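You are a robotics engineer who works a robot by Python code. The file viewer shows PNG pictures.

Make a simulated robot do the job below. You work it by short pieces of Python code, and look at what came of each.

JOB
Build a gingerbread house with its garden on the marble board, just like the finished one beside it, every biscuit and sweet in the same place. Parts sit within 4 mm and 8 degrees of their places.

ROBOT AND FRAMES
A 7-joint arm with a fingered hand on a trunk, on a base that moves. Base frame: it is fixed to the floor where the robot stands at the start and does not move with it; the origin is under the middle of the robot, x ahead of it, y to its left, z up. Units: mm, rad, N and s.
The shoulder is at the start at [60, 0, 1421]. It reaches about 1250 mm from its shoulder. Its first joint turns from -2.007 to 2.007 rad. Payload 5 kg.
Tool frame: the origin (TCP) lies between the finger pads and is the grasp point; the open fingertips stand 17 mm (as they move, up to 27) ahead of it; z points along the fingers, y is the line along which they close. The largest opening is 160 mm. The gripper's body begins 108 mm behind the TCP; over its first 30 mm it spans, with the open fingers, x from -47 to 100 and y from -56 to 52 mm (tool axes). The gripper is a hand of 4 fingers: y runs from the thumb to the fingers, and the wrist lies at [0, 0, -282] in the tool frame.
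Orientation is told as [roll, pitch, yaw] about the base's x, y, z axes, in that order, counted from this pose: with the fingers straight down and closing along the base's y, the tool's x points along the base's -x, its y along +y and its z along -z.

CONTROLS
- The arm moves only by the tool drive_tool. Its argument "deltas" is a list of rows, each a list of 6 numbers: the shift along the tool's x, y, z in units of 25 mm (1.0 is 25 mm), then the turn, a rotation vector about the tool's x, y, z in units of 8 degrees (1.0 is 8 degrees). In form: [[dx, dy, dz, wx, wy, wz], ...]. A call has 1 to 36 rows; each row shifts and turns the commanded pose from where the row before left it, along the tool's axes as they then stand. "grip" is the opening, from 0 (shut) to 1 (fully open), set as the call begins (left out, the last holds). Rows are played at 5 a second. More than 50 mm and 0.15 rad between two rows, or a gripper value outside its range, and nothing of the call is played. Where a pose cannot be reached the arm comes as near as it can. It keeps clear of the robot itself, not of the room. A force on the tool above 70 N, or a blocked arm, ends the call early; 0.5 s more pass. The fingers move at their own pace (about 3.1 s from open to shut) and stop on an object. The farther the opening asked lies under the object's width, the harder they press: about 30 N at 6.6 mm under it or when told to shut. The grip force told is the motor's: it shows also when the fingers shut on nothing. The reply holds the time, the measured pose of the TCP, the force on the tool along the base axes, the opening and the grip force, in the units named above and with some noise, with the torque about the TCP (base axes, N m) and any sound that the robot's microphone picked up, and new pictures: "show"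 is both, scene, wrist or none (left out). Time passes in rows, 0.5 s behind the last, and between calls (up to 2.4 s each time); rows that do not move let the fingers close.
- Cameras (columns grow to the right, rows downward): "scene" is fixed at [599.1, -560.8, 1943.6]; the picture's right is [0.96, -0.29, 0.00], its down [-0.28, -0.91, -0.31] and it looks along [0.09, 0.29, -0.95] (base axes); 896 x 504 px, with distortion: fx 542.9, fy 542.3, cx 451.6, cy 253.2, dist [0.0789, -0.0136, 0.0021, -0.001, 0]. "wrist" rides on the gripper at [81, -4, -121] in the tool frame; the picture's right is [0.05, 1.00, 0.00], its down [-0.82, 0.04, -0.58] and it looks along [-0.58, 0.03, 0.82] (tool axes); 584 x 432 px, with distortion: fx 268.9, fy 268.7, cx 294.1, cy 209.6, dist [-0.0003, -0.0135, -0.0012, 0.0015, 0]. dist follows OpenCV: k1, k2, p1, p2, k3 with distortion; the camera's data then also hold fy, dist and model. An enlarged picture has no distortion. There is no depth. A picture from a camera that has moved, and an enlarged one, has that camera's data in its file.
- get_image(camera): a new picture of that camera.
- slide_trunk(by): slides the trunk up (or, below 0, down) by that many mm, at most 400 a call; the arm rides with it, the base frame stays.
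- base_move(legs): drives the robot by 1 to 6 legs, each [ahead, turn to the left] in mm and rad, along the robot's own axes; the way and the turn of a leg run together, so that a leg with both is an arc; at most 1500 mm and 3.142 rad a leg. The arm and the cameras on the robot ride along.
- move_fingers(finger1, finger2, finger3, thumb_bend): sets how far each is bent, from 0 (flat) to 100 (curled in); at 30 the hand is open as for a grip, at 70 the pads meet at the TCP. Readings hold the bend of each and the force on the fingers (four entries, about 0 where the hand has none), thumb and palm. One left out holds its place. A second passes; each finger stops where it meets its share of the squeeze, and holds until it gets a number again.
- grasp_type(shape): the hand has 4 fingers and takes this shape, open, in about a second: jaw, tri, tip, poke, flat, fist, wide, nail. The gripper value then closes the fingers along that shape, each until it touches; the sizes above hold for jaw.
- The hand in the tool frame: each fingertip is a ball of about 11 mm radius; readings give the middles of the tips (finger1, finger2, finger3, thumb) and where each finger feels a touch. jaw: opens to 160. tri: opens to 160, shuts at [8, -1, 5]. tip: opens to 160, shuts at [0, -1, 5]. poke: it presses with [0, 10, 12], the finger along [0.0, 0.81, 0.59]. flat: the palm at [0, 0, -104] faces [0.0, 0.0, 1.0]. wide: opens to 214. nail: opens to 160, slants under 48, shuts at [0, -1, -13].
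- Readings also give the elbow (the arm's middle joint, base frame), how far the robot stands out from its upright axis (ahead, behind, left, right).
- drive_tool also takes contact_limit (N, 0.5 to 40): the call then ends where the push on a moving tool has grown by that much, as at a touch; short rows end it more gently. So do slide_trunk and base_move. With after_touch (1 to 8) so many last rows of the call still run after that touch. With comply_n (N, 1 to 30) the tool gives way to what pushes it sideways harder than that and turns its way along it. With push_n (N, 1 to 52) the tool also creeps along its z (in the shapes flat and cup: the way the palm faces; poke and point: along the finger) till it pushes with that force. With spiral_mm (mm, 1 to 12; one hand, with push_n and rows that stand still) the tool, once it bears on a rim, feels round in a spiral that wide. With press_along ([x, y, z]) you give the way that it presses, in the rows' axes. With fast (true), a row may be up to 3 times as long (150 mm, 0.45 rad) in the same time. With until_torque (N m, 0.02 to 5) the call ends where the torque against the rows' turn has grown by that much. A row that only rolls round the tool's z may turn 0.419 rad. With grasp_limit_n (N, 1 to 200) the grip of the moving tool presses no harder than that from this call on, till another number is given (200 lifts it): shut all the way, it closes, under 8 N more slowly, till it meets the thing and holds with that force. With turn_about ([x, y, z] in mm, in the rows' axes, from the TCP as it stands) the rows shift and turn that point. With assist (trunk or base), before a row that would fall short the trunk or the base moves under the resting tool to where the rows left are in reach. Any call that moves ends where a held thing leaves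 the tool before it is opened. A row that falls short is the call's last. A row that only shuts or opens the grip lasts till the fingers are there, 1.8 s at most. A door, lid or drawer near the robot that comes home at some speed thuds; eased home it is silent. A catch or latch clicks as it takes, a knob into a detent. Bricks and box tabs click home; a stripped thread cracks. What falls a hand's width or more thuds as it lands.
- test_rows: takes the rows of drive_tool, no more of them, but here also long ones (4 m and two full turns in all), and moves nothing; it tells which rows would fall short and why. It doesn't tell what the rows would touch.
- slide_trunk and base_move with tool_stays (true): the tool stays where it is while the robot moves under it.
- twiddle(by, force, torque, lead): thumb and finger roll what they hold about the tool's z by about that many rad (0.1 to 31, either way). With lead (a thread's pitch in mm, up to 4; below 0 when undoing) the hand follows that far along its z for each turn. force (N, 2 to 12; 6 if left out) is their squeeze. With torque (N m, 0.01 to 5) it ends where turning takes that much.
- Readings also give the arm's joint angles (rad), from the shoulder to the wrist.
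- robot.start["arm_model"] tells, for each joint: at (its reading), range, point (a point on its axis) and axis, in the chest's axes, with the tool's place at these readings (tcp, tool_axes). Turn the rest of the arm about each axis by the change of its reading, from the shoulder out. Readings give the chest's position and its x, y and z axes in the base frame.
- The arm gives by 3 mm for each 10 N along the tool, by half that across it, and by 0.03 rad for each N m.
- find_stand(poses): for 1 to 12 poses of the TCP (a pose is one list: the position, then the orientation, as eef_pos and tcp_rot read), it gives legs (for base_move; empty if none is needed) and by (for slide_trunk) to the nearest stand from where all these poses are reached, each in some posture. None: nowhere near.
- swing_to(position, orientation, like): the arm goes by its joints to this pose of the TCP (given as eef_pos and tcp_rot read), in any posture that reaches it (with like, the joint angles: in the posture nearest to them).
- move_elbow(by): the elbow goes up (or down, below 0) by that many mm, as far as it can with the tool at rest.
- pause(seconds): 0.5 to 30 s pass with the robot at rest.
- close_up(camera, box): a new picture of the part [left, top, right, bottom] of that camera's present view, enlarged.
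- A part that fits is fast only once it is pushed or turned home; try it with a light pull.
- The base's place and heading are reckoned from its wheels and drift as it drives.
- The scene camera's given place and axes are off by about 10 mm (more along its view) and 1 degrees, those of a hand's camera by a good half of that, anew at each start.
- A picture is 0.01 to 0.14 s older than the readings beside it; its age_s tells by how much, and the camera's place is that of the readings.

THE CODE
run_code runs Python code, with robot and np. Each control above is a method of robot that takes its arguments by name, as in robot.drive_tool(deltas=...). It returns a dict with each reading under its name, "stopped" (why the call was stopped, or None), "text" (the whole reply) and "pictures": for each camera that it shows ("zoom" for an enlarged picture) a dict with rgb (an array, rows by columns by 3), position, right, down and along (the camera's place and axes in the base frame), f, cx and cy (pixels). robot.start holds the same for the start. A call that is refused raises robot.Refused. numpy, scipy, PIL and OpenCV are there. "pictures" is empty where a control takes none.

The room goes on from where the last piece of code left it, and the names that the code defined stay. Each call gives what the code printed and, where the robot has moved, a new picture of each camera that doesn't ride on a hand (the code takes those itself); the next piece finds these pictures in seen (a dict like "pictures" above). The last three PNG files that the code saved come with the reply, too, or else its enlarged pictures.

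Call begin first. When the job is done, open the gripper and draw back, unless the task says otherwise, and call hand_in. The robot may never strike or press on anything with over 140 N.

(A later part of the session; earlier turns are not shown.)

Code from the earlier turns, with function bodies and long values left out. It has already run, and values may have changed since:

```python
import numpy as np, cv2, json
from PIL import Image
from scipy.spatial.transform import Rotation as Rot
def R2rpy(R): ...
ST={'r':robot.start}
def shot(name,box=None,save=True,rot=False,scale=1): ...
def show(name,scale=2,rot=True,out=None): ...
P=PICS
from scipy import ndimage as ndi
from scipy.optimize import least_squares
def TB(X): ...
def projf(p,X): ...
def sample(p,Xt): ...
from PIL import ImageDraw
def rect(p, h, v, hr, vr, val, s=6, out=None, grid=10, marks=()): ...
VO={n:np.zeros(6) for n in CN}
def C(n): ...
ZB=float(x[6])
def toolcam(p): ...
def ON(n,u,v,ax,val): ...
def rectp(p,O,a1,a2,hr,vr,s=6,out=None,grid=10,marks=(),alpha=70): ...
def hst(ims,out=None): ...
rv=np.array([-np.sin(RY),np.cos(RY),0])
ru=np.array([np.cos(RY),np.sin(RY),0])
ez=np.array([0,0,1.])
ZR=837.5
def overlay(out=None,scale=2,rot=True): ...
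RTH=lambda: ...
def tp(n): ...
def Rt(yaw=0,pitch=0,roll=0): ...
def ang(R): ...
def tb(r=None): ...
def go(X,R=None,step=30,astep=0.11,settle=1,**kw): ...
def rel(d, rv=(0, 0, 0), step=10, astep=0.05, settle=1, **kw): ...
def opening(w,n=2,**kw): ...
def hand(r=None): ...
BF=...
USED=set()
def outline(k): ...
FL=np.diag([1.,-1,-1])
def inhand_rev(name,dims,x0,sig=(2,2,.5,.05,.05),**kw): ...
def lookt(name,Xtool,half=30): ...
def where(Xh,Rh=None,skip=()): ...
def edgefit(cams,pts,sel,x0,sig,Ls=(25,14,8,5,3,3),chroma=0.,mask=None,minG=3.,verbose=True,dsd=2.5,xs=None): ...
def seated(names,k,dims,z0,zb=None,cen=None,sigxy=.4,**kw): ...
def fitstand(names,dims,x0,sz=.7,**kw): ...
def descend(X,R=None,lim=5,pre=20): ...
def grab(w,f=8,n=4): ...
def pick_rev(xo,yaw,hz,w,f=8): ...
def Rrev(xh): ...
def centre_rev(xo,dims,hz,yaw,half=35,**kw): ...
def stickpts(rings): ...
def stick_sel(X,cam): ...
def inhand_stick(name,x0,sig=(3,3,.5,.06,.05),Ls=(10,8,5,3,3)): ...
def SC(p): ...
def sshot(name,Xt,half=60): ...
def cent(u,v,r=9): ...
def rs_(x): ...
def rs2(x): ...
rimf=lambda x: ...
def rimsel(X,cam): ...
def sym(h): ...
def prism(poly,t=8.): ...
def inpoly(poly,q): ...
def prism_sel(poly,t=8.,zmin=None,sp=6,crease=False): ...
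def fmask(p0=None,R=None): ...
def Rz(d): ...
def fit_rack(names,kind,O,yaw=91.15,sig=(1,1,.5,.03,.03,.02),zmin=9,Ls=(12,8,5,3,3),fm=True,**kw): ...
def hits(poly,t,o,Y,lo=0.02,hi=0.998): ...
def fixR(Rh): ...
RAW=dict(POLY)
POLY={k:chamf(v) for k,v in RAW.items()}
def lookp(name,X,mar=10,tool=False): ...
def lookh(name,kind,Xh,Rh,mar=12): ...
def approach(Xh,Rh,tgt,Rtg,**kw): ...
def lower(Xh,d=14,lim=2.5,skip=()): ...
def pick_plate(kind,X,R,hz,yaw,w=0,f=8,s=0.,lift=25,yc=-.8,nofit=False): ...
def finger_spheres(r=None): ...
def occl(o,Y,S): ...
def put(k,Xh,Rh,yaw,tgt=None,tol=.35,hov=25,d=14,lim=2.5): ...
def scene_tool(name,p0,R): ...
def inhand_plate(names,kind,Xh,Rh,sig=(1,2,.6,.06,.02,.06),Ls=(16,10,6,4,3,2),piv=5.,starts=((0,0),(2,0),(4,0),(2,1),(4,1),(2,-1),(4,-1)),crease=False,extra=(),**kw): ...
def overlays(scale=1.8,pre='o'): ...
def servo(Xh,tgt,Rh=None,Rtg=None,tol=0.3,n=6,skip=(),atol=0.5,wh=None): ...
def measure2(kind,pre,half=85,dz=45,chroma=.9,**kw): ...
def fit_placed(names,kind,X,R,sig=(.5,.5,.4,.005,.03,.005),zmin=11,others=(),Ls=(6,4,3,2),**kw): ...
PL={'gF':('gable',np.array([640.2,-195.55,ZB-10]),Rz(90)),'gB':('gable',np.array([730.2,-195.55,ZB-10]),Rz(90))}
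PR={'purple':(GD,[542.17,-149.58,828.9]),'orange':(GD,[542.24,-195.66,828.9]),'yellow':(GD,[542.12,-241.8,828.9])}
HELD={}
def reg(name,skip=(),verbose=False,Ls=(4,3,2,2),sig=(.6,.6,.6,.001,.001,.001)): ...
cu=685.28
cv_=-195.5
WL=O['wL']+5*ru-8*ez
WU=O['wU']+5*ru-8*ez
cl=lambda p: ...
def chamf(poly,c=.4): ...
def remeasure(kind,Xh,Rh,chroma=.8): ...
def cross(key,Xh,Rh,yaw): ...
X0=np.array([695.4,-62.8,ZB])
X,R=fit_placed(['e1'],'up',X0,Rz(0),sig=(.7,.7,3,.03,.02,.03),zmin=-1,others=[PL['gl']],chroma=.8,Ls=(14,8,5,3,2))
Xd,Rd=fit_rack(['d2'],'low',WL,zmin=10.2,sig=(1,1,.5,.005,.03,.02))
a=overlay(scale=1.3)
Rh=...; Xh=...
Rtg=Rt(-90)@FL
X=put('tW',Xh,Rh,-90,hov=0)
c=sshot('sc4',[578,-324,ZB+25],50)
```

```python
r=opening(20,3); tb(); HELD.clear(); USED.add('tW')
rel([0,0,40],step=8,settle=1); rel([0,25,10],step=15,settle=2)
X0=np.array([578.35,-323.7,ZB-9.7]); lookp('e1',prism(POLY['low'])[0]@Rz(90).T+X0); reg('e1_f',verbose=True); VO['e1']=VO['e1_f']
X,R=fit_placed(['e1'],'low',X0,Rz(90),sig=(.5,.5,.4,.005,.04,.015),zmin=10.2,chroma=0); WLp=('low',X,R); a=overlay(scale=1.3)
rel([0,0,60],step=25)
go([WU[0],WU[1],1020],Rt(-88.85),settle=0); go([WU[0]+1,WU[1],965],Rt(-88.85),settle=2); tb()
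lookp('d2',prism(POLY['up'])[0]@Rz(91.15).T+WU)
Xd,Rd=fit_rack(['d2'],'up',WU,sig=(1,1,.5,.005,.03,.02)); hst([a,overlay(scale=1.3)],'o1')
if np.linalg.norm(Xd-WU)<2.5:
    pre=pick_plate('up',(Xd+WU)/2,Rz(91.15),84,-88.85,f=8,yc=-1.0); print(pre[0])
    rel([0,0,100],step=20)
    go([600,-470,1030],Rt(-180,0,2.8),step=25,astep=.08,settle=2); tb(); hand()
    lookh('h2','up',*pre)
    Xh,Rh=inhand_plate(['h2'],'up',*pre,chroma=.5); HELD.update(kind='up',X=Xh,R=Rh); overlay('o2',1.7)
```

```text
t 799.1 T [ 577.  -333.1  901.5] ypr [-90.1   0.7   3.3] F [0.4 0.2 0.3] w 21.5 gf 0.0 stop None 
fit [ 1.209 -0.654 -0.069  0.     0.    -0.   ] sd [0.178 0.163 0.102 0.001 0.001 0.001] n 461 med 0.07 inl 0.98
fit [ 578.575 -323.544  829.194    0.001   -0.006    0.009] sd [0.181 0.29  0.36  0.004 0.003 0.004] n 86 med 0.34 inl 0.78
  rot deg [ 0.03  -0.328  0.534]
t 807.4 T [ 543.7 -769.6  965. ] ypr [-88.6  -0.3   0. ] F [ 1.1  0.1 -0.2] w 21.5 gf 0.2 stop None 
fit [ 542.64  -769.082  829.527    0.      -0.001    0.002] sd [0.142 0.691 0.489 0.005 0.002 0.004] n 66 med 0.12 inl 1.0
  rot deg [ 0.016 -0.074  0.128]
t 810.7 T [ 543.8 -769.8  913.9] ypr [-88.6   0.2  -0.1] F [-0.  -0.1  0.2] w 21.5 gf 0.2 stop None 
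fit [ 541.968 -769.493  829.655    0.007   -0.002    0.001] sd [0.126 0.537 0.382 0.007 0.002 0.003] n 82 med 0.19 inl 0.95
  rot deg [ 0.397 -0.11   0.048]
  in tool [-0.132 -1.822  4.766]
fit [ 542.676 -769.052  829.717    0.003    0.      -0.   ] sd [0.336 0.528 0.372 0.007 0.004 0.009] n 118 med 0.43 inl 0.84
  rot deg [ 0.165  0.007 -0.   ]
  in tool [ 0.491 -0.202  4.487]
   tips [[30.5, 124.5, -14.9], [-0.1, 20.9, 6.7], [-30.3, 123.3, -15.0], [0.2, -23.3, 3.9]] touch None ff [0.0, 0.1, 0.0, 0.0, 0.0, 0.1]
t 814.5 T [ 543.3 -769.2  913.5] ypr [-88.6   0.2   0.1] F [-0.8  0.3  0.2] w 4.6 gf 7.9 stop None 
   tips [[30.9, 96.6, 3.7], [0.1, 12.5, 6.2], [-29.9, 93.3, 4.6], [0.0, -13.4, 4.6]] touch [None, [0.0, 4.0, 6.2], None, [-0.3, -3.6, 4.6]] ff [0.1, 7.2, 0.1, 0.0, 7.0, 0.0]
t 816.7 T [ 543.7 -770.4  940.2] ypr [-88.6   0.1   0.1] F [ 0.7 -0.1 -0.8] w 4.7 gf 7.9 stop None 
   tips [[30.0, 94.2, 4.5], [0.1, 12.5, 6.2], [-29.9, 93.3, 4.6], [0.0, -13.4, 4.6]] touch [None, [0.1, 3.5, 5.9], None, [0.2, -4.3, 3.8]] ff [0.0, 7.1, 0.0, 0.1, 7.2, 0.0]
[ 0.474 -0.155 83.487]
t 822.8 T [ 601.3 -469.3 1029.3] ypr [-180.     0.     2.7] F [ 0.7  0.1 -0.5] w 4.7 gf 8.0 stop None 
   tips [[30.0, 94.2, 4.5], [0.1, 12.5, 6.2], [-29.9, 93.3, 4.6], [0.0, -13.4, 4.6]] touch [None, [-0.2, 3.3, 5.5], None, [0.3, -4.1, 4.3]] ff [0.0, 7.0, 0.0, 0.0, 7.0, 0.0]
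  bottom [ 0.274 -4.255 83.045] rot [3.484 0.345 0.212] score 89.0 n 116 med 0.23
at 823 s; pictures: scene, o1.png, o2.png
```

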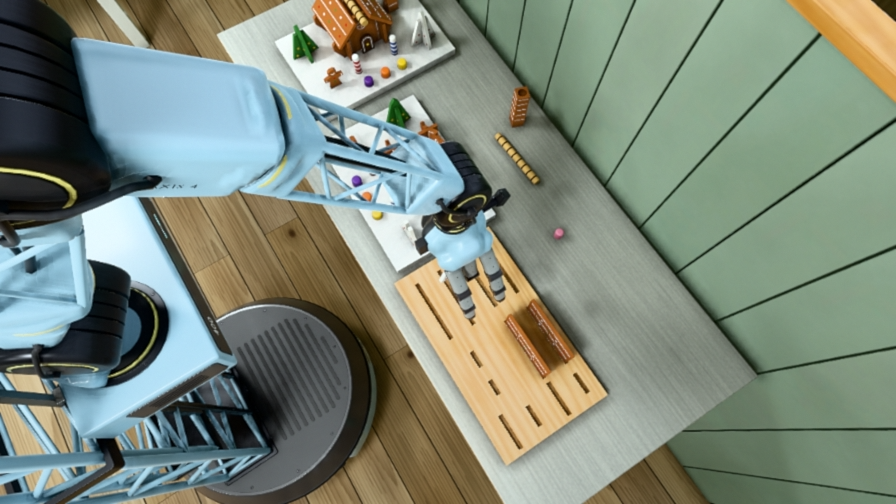

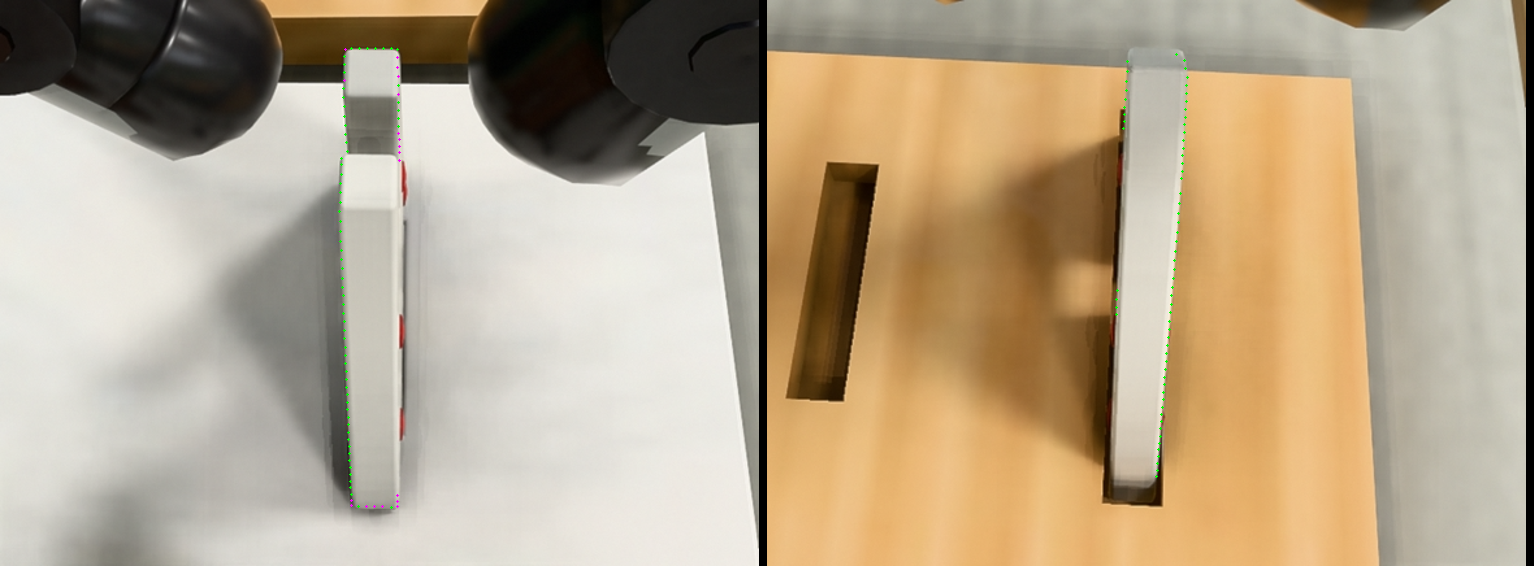

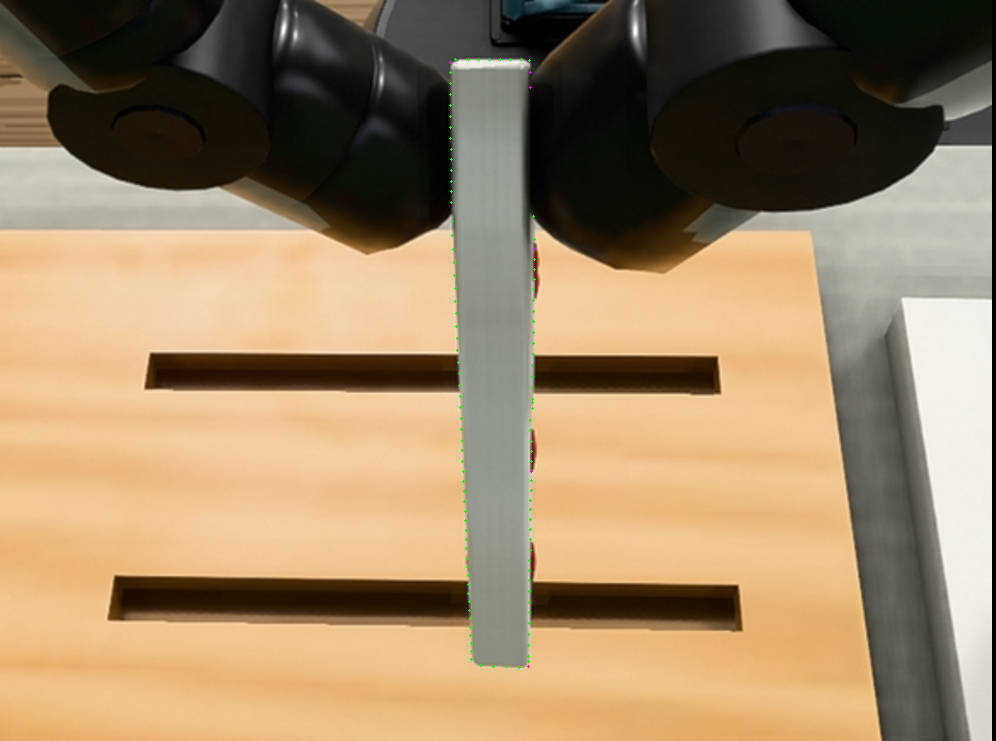

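```python
PL['wl']=('low',np.array([578.4,-323.6,829.2]),Rz(90))
Rtg=Rt(-180)@FL
approach(Xh,Rh,[578.4,-323.6,ZB+105],Rtg,step=20)
approach(Xh,Rh,[578.4,-323.6,ZB+80],Rtg,step=10,contact_limit=4); tb()
print(where(Xh)[0]); overlay('o2',1.5)
X=cross('wl',Xh,Rh,-180)
lookh('h3','up',Xh,Rh,25); show('h3',out='o1',scale=1.5)
c=sshot('sc4',[578,-324,ZB+40],55); Image.fromarray(c['rgb']).save('o3.png')
```

```text
t 826.8 T [ 578.2 -324.2 1002.6] ypr [-179.5   -0.5    3.7] F [ 0.4 -0.1  0.3] w 4.4 gf 8.1 stop None 
[ 577.439 -324.556  918.368]
centre [ 578.4 -323.6  884.2]
  err [-0.96 -0.95  5.49] rot [-0.15  0.14  0.31] n 143
  err [-0.68  0.91 -0.12] rot [-0.19  0.13  0.29] n 141
  err [ 0.41  0.34 -0.43] rot [-0.18  0.1   0.31] n 112
t 831.1 T [ 578.8 -321.6  962. ] ypr [-179.5   -0.5    3.7] F [-0.1 -0.5 -0.4] w 4.4 gf 8.2 stop None 
  err [-0.07  0.43 -0.2 ] rot [-0.16  0.18  0.29] n 129
  err [-0.16  0.36 -0.14] rot [-0.18  0.14  0.29] n 117
t 836.0 T [ 578.1 -322.5  946.2] ypr [-179.5   -0.5    3.7] F [-0.1  0.7 -1. ] w 4.4 gf 8.0 stop None 
[ 578.232 -323.646  861.55 ]
t 840.5 T [ 578.  -321.1  927.5] ypr [-179.5   -0.5    3.7] F [ 0.  -0.6  0.6] w 4.4 gf 7.8 stop stopped in row 20: the force on the tool changed by as much as was asked; the commanded pose now lies on the row's line, as far along as the tool got 
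   tips [[30.0, 94.2, 4.5], [0.1, 12.5, 6.2], [-29.9, 93.3, 4.6], [0.0, -13.4, 4.6]] touch [None, [0.3, 4.2, 6.6], None, [0.5, -3.6, 3.9]] ff [0.0, 7.6, 0.0, 0.1, 6.5, 0.1]
[ 578.175 -322.64   843.939] height 5.0640084549780795
at 840 s; pictures: scene, o2.png, o1.png, o3.png
```

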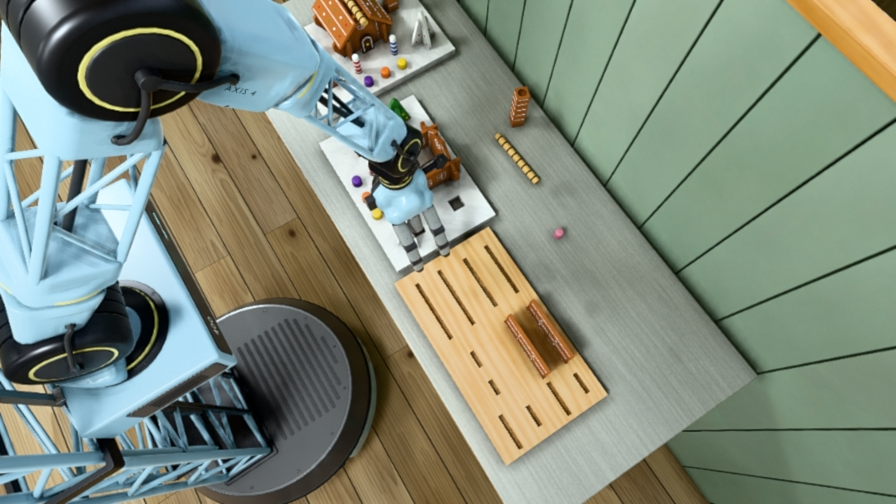

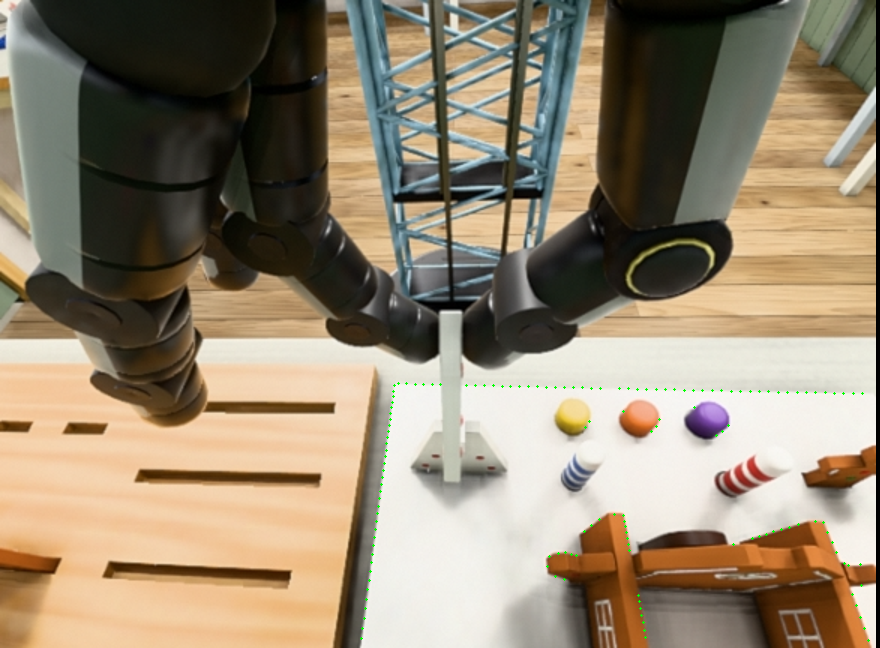

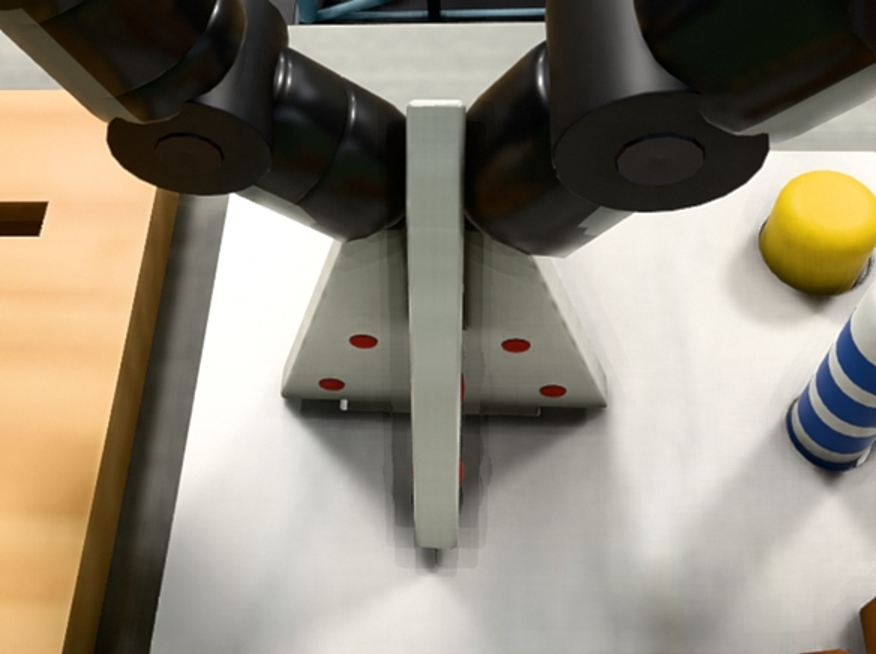

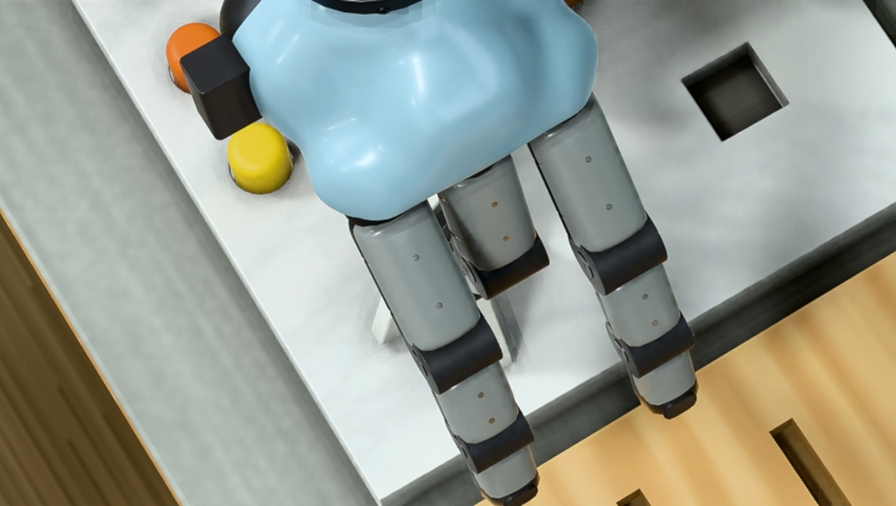

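```python
rel([0,0,1.5]); r=opening(20,3); tb(); HELD.clear()
rel([0,0,35],step=8,settle=1); rel([0,0,80],step=25)
go([620,-520,1040],Rt(-90),settle=0); go([640,-650,1030],Rt(1.15),settle=0)
opening(134,8); tb(); hand(); print(ST['r']['bend'])
shot('hp',save=False); rect(toolcam(P['hp']),'v','z',(-120,140),(-90,40),0,s=4.5,out='o1')
c=sshot('sc4',[610,-260,ZB+40],85); Image.fromarray(c['rgb']).save('o2.png')
RF1=np.array([0,0,0.]); a=ON('r1b',1047,251,'z',ZR); b=ON('r2a',681,841,'z',ZR); RF1=(a+b)/2+5*ru-8*ez; RF2=RF1+55*ru; print(a,b,RF1,RF2)
lookp('d2',np.vstack([prism(POLY['roof'])[0]@Rz(91.15).T+R_ for R_ in (RF1,RF2)]),20); show('d2',out='o3')
```

```text
t 843.5 T [ 578.7 -321.2  928.4] ypr [-179.5   -0.5    3.7] F [ 0.1 -0.3 -0.1] w 19.1 gf 0.1 stop None 
t 857.5 T [ 639.9 -650.3 1030.3] ypr [ 0.8  0.1 -0.2] F [-0.4 -0.2 -0.3] w 134.3 gf 0.1 stop None 
   tips [[29.1, 124.8, -15.0], [0.2, 76.8, 7.0], [-29.3, 124.5, -14.6], [0.0, -79.7, 3.8]] touch None ff [0.0, 0.0, 0.0, 0.1, 0.1, 0.0]
[1.0, 37.0, 2.0, 37.0]
[ 649.622 -583.342  837.5  ] [ 652.371 -721.     837.5  ] [ 655.996 -652.071  829.5  ] [ 710.985 -650.967  829.5  ]
at 858 s; pictures: scene, o1.png, o2.png, o3.png
```

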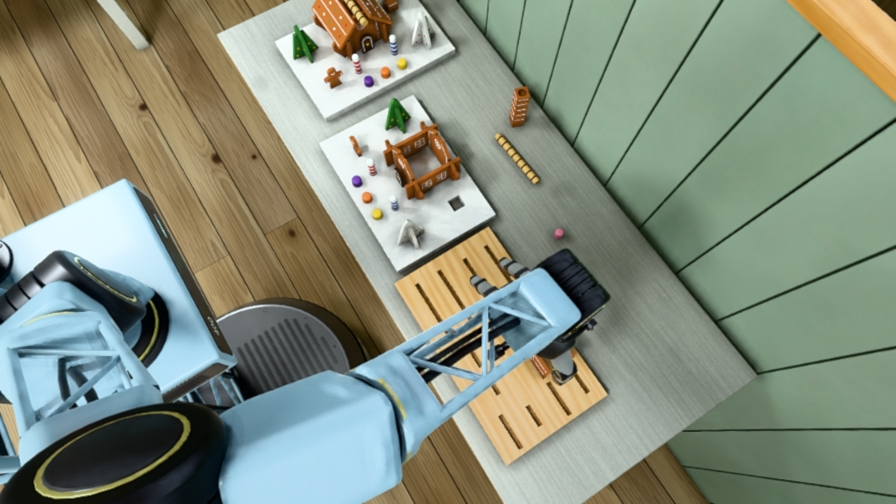

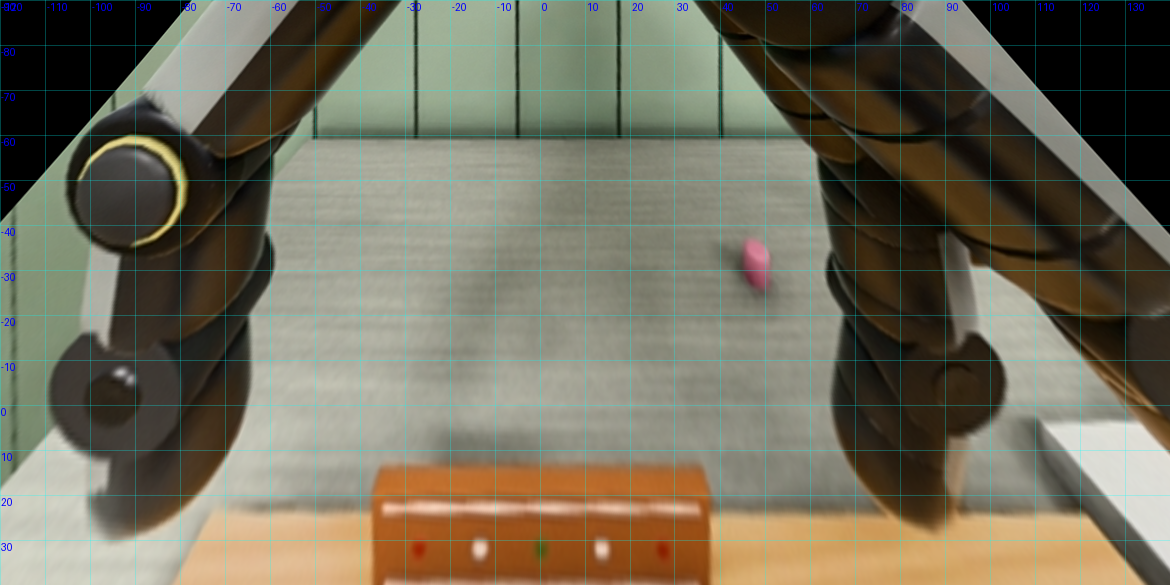

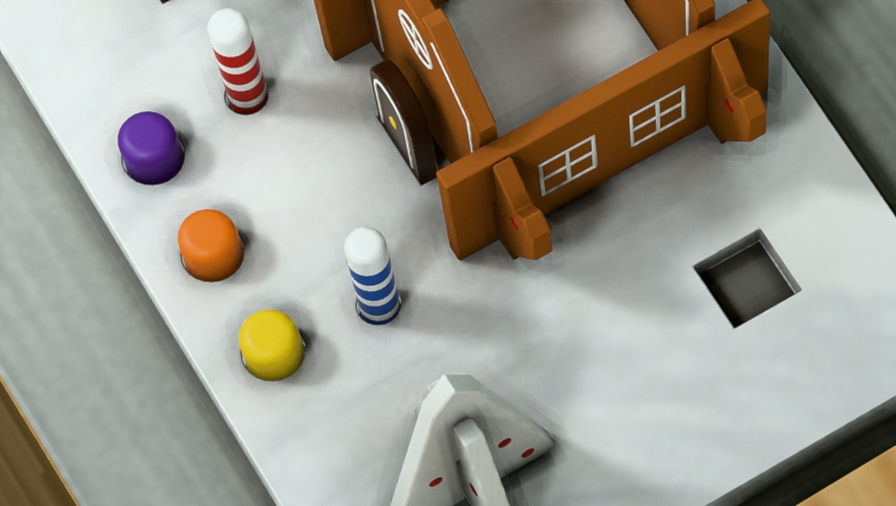

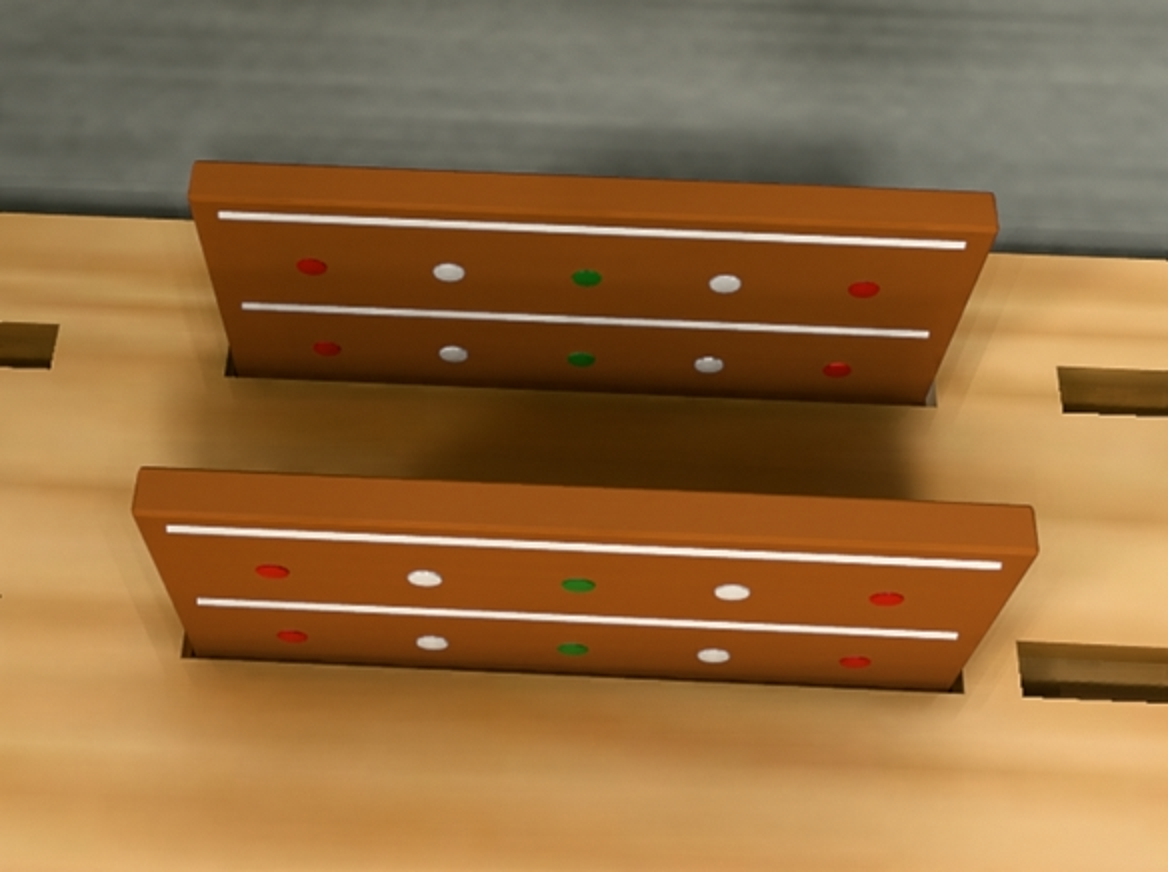

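```python
def roofpts(x): return prism(chamf(sym([(x[3],0),(x[3],x[4])])),8.)[0]@(Rot.from_rotvec([0,x[5],x[6]]).as_matrix()@Rz(91.15)).T+x[:3]
for R_ in (RF1,RF2):
    x=edgefit([C('d2'),C('r2a'),C('r1_f') if 'r1_f' in P else C('r1a_f')][:1],roofpts,prism_sel(POLY['roof'],8.,zmin=12,crease=True),[*R_,67,70,0,0],[1,1,.3,1,2,.003,.01],Ls=(10,6,4,3,2))
overlay('o1',1.6)
hst([rectp('d2',RF1-4*ru,rv,ez,(75,-75),(80,0),s=7,grid=5,marks=[cl(RAW['roof'])],alpha=40)],'o2')
s45=np.sqrt(.5)
def roofR(side,a=45):
    a=np.radians(a); Z=np.array([0,-side*np.sin(a),np.cos(a)]); Y=np.array([0,side*np.cos(a),np.sin(a)]); return np.c_[np.cross(Y,Z),Y,Z]
RhR=np.array([[0,1,0],[1,0,0],[0,0,-1.]])
for side in (1,-1):
    Rtool=roofR(side)@RhR.T; X=np.array([cu,cv_+side*25,ZB+95])
    print(side,ang(Rtool),robot.find_stand(poses=[[*TB(X),*R2rpy(RTH()@Rtool)]])['text'])
```

```text
fit [ 655.652 -652.505  829.516   67.093   70.707   -0.       0.006] sd [0.585 0.163 0.298 0.403 1.391 0.003 0.002] n 172 med 0.72 inl 0.67
fit [ 710.61  -651.8    829.47    66.538   68.651   -0.      -0.002] sd [0.74  0.149 0.298 0.342 1.244 0.003 0.002] n 88 med 0.06 inl 0.99
1 [-90.  45.   0.] legs: []
by: 0.0
-1 [90. 45.  0.] legs: []
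by: 0.0
at 858 s; pictures: scene, o1.png, o2.png
```

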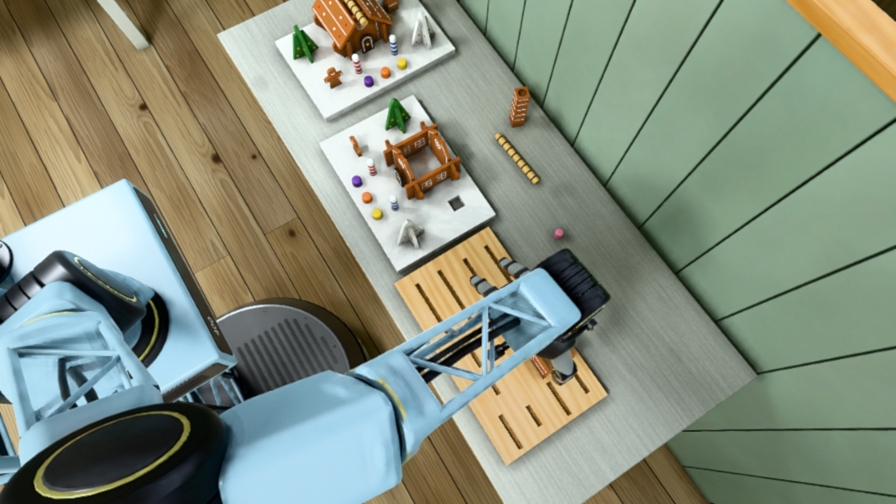

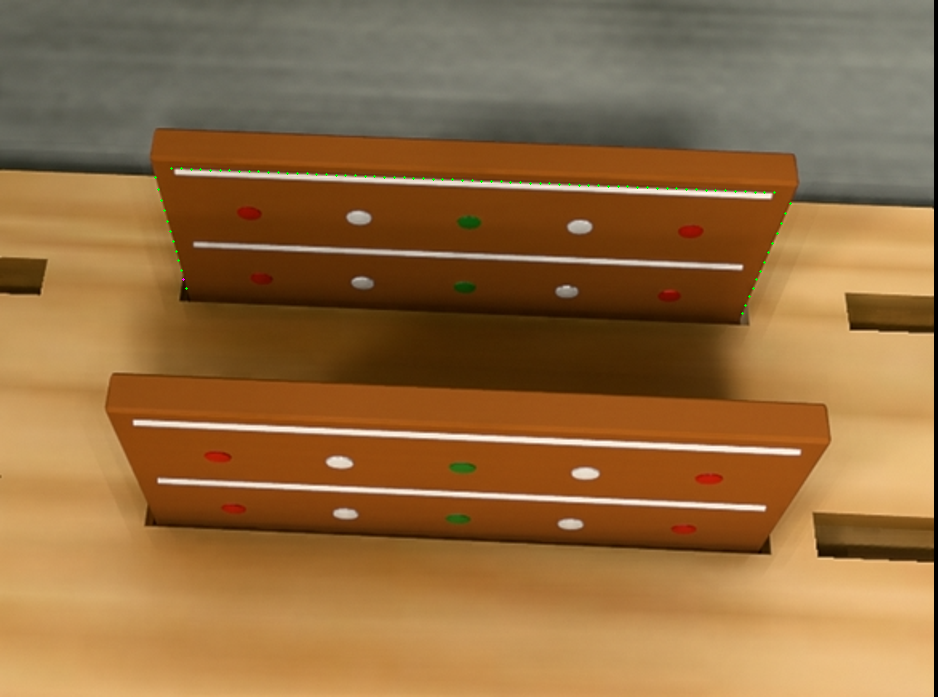

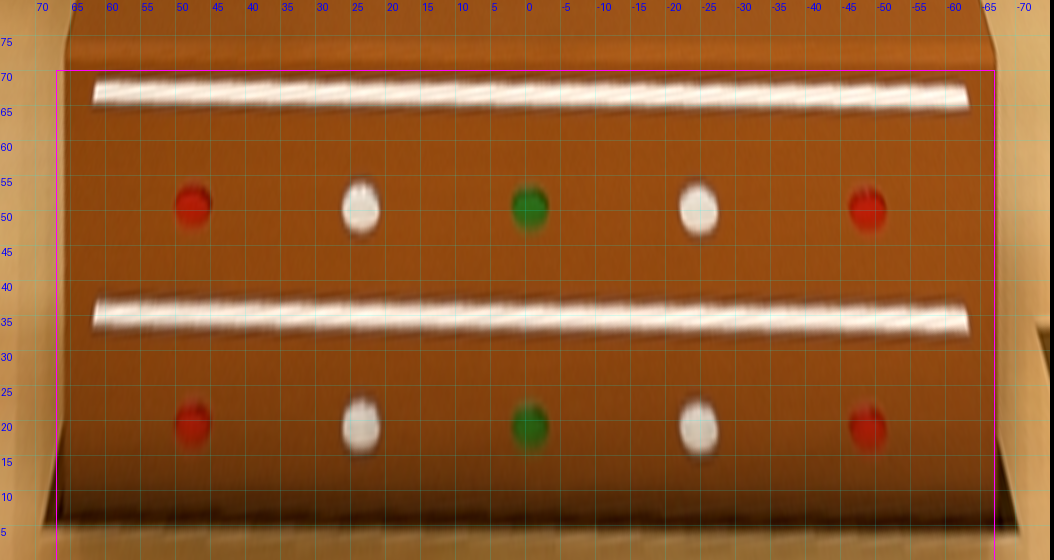

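```python
RAW['roof']=sym([(66.5,0),(66.5,70.8)]); POLY['roof']=chamf(RAW['roof'])
DOTS=np.array([[s,4.3,h] for h in (19.7,51.1) for s in (-48,-24,0,24,48)])
def dots_obs(cam,X,R,rad=7):
    out=[]
    for D in DOTS:
        a=np.arange(-rad,rad+.01,.2); A,B=np.meshgrid(a,a*1.3); Q=X+(D+np.stack([A,0*A,B],-1))@R.T
        uv=projf(cam,TB(Q)); h,w=cam['rgb'].shape[:2]
        if uv.min()<0 or uv[...,0].max()>w-1 or uv[...,1].max()>h-1: continue
        im=sample(cam,Q).astype(float)+8; ch=im/im.sum(-1,keepdims=True); d=np.linalg.norm(ch-np.median(ch.reshape(-1,3),0),axis=-1)
        m=d>max(0.5*d.max(),.05); L,n=ndi.label(m)
        best=None
        for i in range(1,n+1):
            mm=L==i; ar=mm.sum()*.2*.26
            if 14<ar<50 and not(mm[0].any() or mm[-1].any() or mm[:,0].any() or mm[:,-1].any()): best=mm
        if best is not None: out.append((D,uv[best].mean(0)))
    return out
def roof_pose(cam,X,R,sig=(2,2,2,.05,.05,.05),mask=None,zmin=None):
    for it in range(3):
        ob=dots_obs(cam,X,R); D=np.array([o[0] for o in ob]); U=np.array([o[1] for o in ob]); c0=np.array([0,0,50.])
        if it==0: Xp,Rp=X.copy(),R.copy()
        f=lambda x:np.r_[(projf(cam,TB(Xp+Rp@c0+x[:3]+(D-c0)@(Rot.from_rotvec(x[3:]).as_matrix()@Rp).T))-U).ravel()/.5,x/sig]
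        s=least_squares(f,np.zeros(6),x_scale=np.array(sig),loss='soft_l1'); x=s.x; R=Rot.from_rotvec(x[3:]).as_matrix()@Rp; X=Xp+Rp@c0+x[:3]-R@c0
    print('  dots',len(ob),'res',round(float(abs(s.fun[:-6]).mean()*.5),2),'X',X,'turn',np.degrees(x[3:])); return X,R
def roof_show(cam,X,R,out,scale=1.6):
    X0,E=prism(RAW['roof'],8.); im=Image.fromarray(cam['rgb']); im=im.resize((int(im.width*scale),int(im.height*scale)),Image.BICUBIC); d=ImageDraw.Draw(im)
    uv=(projf(cam,TB(X0@R.T+X))+.5)*scale
    for i,j in E: d.line([tuple(uv[i]),tuple(uv[j])],fill=(0,255,255))
    for a,b in (projf(cam,TB(DOTS@R.T+X))+.5)*scale: d.ellipse([a-2,b-2,a+2,b+2],fill=(0,0,255))
    im=im.rotate(180) if cam['rgb'].shape[1]<700 else im; im.save(out+'.png'); return im
Xr,Rr=roof_pose(C('d2'),RF1+[-.3,-.4,0],Rz(91.15),sig=(2,2,.4,.003,.02,.02))
Xr2,Rr2=roof_pose(C('d2'),RF2+[-.3,-.7,0],Rz(91.15),sig=(2,2,.4,.003,.02,.02))
opening(152,3)
def roof_down(RF):
    tg=RF+[0,0,60]; go(tg+[0,0,45],Rt(1.15),settle=2); r=descend(tg,Rt(1.15),lim=4)
    for it in range(3):
        lookp('_p',prism(POLY['roof'])[0]@Rz(91.15).T+RF,15); X,R=roof_pose(C('_p'),RF,Rz(91.15),sig=(2,2,.4,.003,.01,.02)); p0,Rg=tp('_p')
        t=Rg.T@(X+R@[0,0,62]-p0); Rh=Rg.T@R; print('  in tool',t,np.degrees(Rot.from_matrix(Rh@RhR.T).as_rotvec()))
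        if it==2 or (abs(t[0])<.6 and abs(t[1]+.3)<1): break
        rel(Rg@[t[0],t[1]+.3,0],settle=2,contact_limit=4)
    roof_show(C('_p'),X,R,'o1'); return Rg.T@(X-p0),Rh
pre=roof_down((Xr+RF1)/2); hand()
```

```text
dots 10 res 0.07 X [ 656.073 -652.794  829.732] turn [-0.026 -0.162 -0.14 ]
  dots 10 res 0.07 X [ 711.189 -651.807  829.62 ] turn [-0.012 -0.307 -0.15 ]
t 863.8 T [ 655.6 -651.9  888.5] ypr [1.2 0.1 0.3] F [-0.8 -0.1 -0.4] w 152.7 gf 0.1 stop None 
  dots 10 res 0.1 X [ 655.904 -652.062  830.033] turn [-0.026 -0.264 -0.132]
  in tool [ 0.003  0.18  -2.471] [ 0.295 -0.286  0.197]
   tips [[29.1, 124.8, -15.0], [0.0, 86.6, 7.1], [-29.3, 124.5, -14.6], [-0.3, -89.3, 4.0]] touch None ff [0.1, 0.0, 0.0, 0.0, 0.0, 0.0]
at 864 s; pictures: scene, o1.png
```

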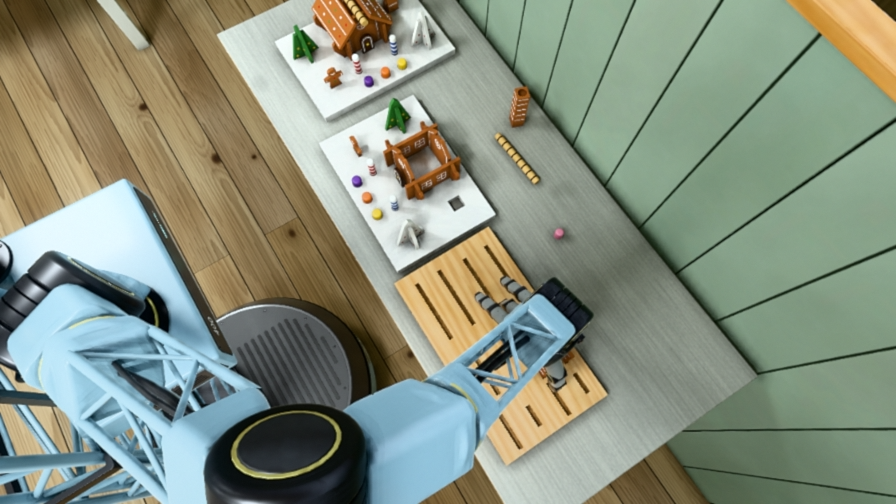

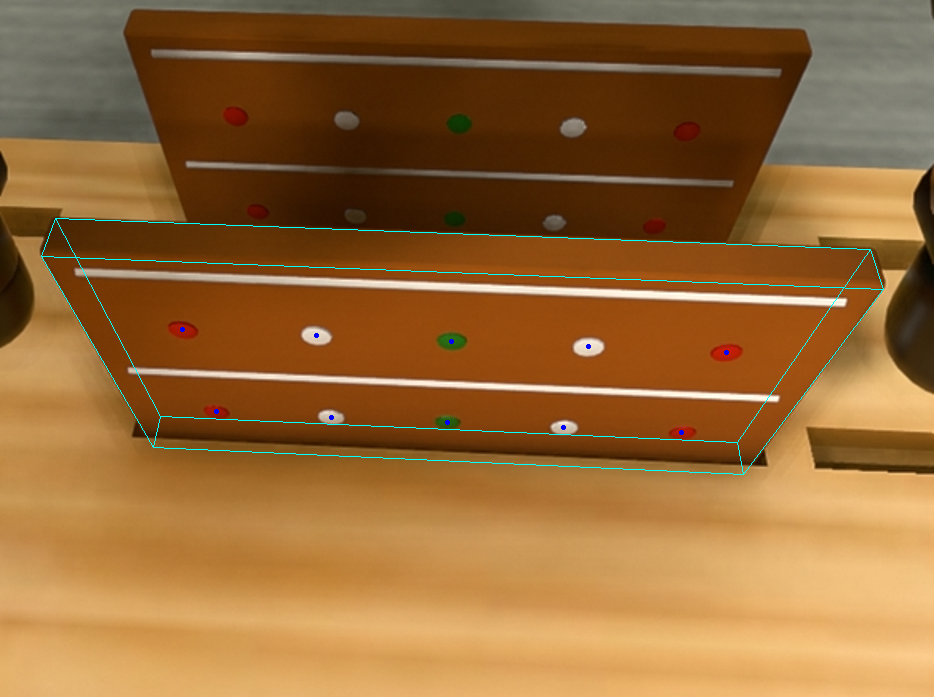

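```python
import inspect
print(tb())
print(pre)
print(RhR)
```

```text
t 863.8 T [ 655.6 -651.9  888.5] ypr [1.2 0.1 0.3] F [-0.8 -0.1 -0.4] w 152.7 gf 0.1 stop None 
None
(array([-0.306, -0.14 , 59.527]), array([[-0.003,  1.   ,  0.005],
       [ 1.   ,  0.003,  0.005],
       [ 0.005,  0.005, -1.   ]]))
[[ 0.  1.  0.]
 [ 1.  0.  0.]
 [ 0.  0. -1.]]
at 864 s; pictures: none, as the robot has not moved
```

```python
r=grab(118,12,5)
lookh('h2','roof',*pre); Xh,Rh=roof_pose(toolcam(P['h2']),*pre); print(Xh,np.degrees(Rot.from_matrix(Rh@RhR.T).as_rotvec())); roof_show(toolcam(P['h2']),Xh,Rh,'o1')
```

```text
t 866.5 T [ 656.  -651.9  889.1] ypr [ 1.3 -0.2  0.5] F [-0.9  1.9  0.6] w 132.1 gf 12.1 stop None 
   tips [[29.0, 96.9, 3.7], [0.7, 72.0, 6.7], [-30.1, 95.9, 3.8], [1.0, -75.8, 5.3]] touch [None, [-0.2, 64.2, 6.4], None, [-0.4, -69.8, 4.7]] ff [0.0, 10.5, 0.1, 0.0, 8.9, 0.1]
  dots 10 res 0.11 X [-0.108 -2.92  59.006] turn [0.049 0.096 0.004]
[-0.108 -2.92  59.006] [ 0.344 -0.19   0.2  ]
at 867 s; pictures: scene, o1.png
```

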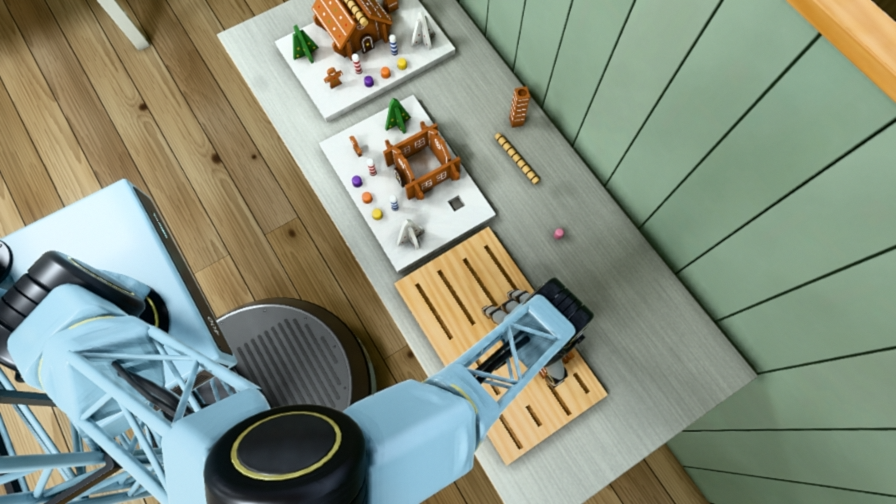

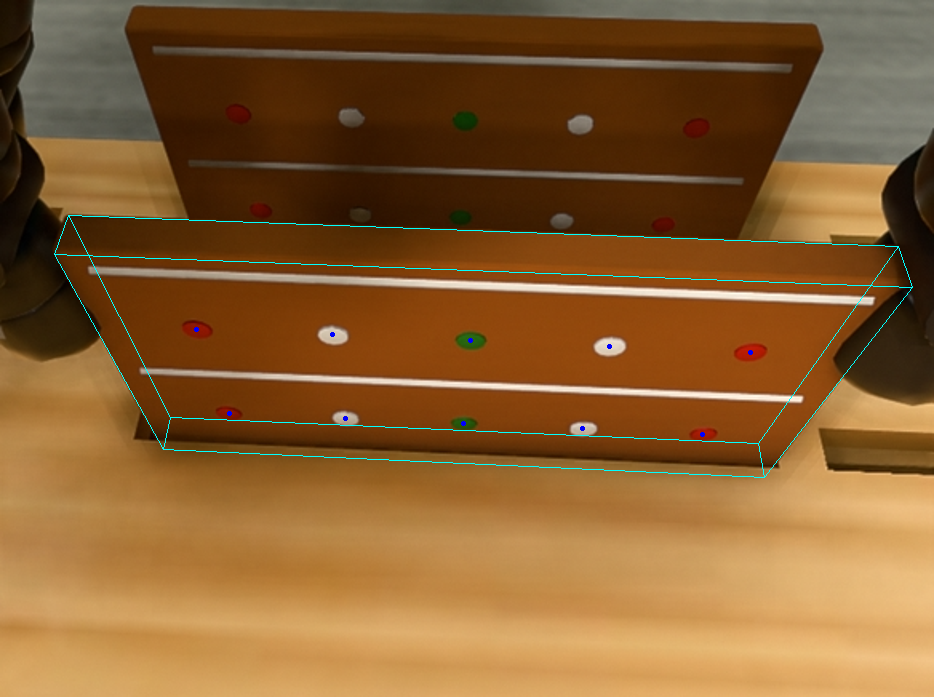

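```python
r=rel([0,-1.0,2],step=1,settle=1); tb()
r=rel([0,0,14],step=2,settle=1); tb()
r=rel([0,0,70],step=8,settle=2); tb(); hand()
lookh('h2','roof',Xh,Rh); Xh,Rh=roof_pose(toolcam(P['h2']),Xh,Rh); print(Xh,np.degrees(Rot.from_matrix(Rh@RhR.T).as_rotvec())); roof_show(toolcam(P['h2']),Xh,Rh,'o1')
```

```text
t 867.4 T [ 657.6 -651.9  889.8] ypr [ 1.3 -0.2  0.6] F [-0.1  2.2 -0.7] w 132.9 gf 11.8 stop None 
t 869.3 T [ 657.2 -653.7  905. ] ypr [ 1.2 -0.1  0.3] F [-0.1  0.7 -1.1] w 133.0 gf 11.9 stop None 
t 871.6 T [ 655.5 -653.1  975.9] ypr [ 1.2 -0.1  0.3] F [ 1.3 -0.5 -0.7] w 133.0 gf 12.1 stop None 
   tips [[29.0, 96.9, 3.7], [-0.4, 72.8, 7.2], [-30.1, 95.9, 3.8], [1.0, -75.8, 5.3]] touch [None, [-0.4, 63.5, 7.1], None, [0.3, -70.4, 4.3]] ff [0.0, 9.6, 0.0, 0.0, 9.7, 0.0]
  dots 10 res 0.1 X [-0.044 -2.935 59.087] turn [0.12 0.06 0.01]
[-0.044 -2.935 59.087] [ 0.464 -0.13   0.21 ]
at 872 s; pictures: scene, o1.png
```

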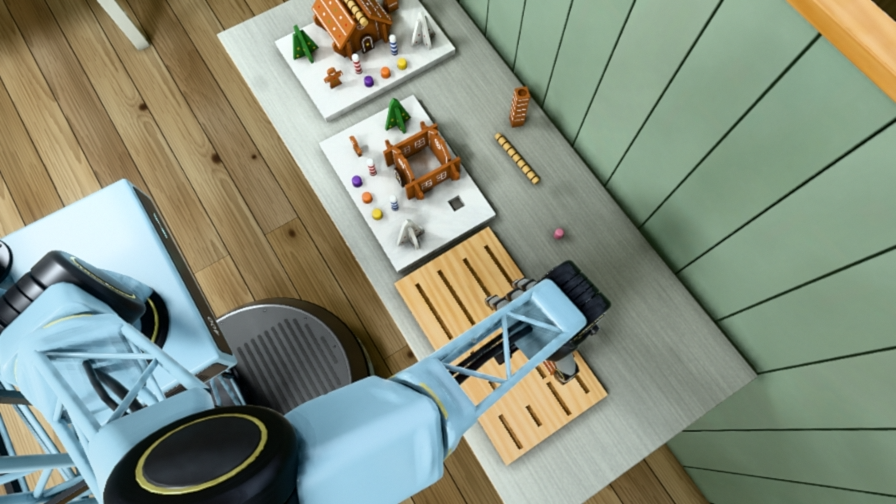

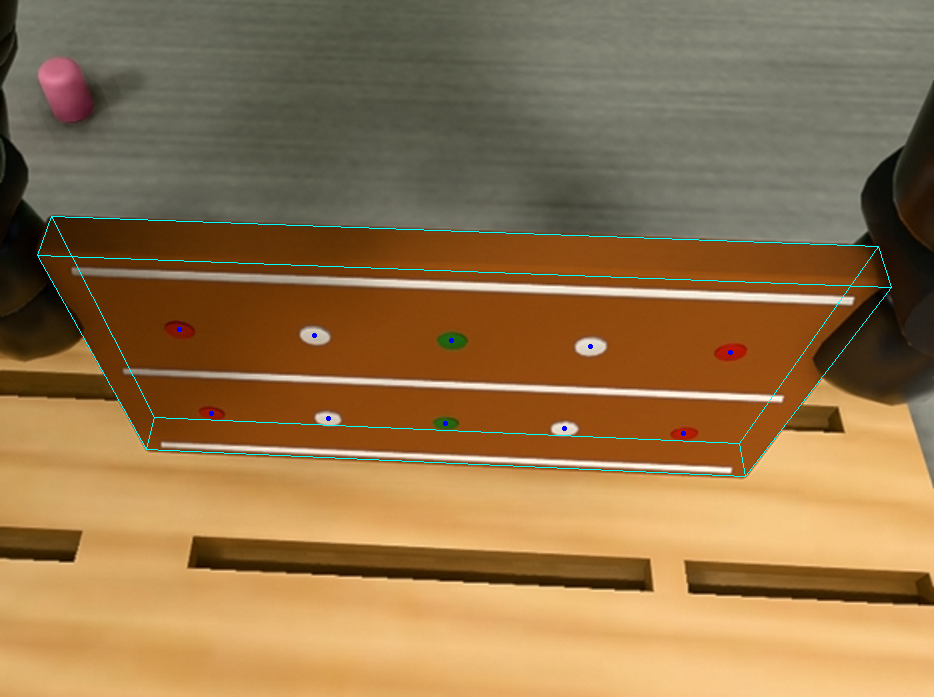

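```python
for k,v in BF.items(): print(k,np.round(v,1))
for k,(kind,X,R) in PL.items(): print(k,kind,X.round(1),'top',round((prism(POLY[kind])[0]@R.T+X)[:,2].max()-ZB,1))
for k,(d,X) in PR.items(): print(k,d,X.round(1))
print(RAW['gable']); print(RAW['roof']); print(USED)
for side in (1,-1):
    Rtg=roofR(side,45); R=Rtg@Rh.T; tg=np.array([cu,cv_+side*69.1,ZB+51.3]); p=tg-R@Xh
    print(side,'TCP',p.round(1),ang(R))
    for q in [[29,97,3.7],[-30,96,3.8],[29,125,-15],[-30,125,-15],[0,91,6],[0,-93,4],[81,-4,-121]]:
        w=p+R@q; print('   ',q,(w-[0,0,ZB]).round(1))
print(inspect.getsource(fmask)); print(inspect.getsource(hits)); print(robot.pause(seconds=.5)['joint_pos'] if False else '')
```

```text
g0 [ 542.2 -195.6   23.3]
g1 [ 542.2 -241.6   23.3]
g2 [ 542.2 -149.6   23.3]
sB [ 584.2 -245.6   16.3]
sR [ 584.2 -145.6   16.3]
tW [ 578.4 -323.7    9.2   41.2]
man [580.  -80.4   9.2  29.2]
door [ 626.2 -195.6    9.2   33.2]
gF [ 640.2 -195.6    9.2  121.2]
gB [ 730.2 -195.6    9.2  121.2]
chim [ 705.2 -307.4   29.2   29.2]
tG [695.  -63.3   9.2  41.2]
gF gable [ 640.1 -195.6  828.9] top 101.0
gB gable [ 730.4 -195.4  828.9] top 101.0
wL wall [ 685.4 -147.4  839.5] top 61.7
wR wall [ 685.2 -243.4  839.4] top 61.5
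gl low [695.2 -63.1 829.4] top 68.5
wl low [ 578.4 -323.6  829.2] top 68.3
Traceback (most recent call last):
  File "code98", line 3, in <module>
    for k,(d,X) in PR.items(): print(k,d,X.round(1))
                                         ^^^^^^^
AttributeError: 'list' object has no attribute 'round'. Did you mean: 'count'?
at 872 s; pictures: none, as the robot has not moved
```

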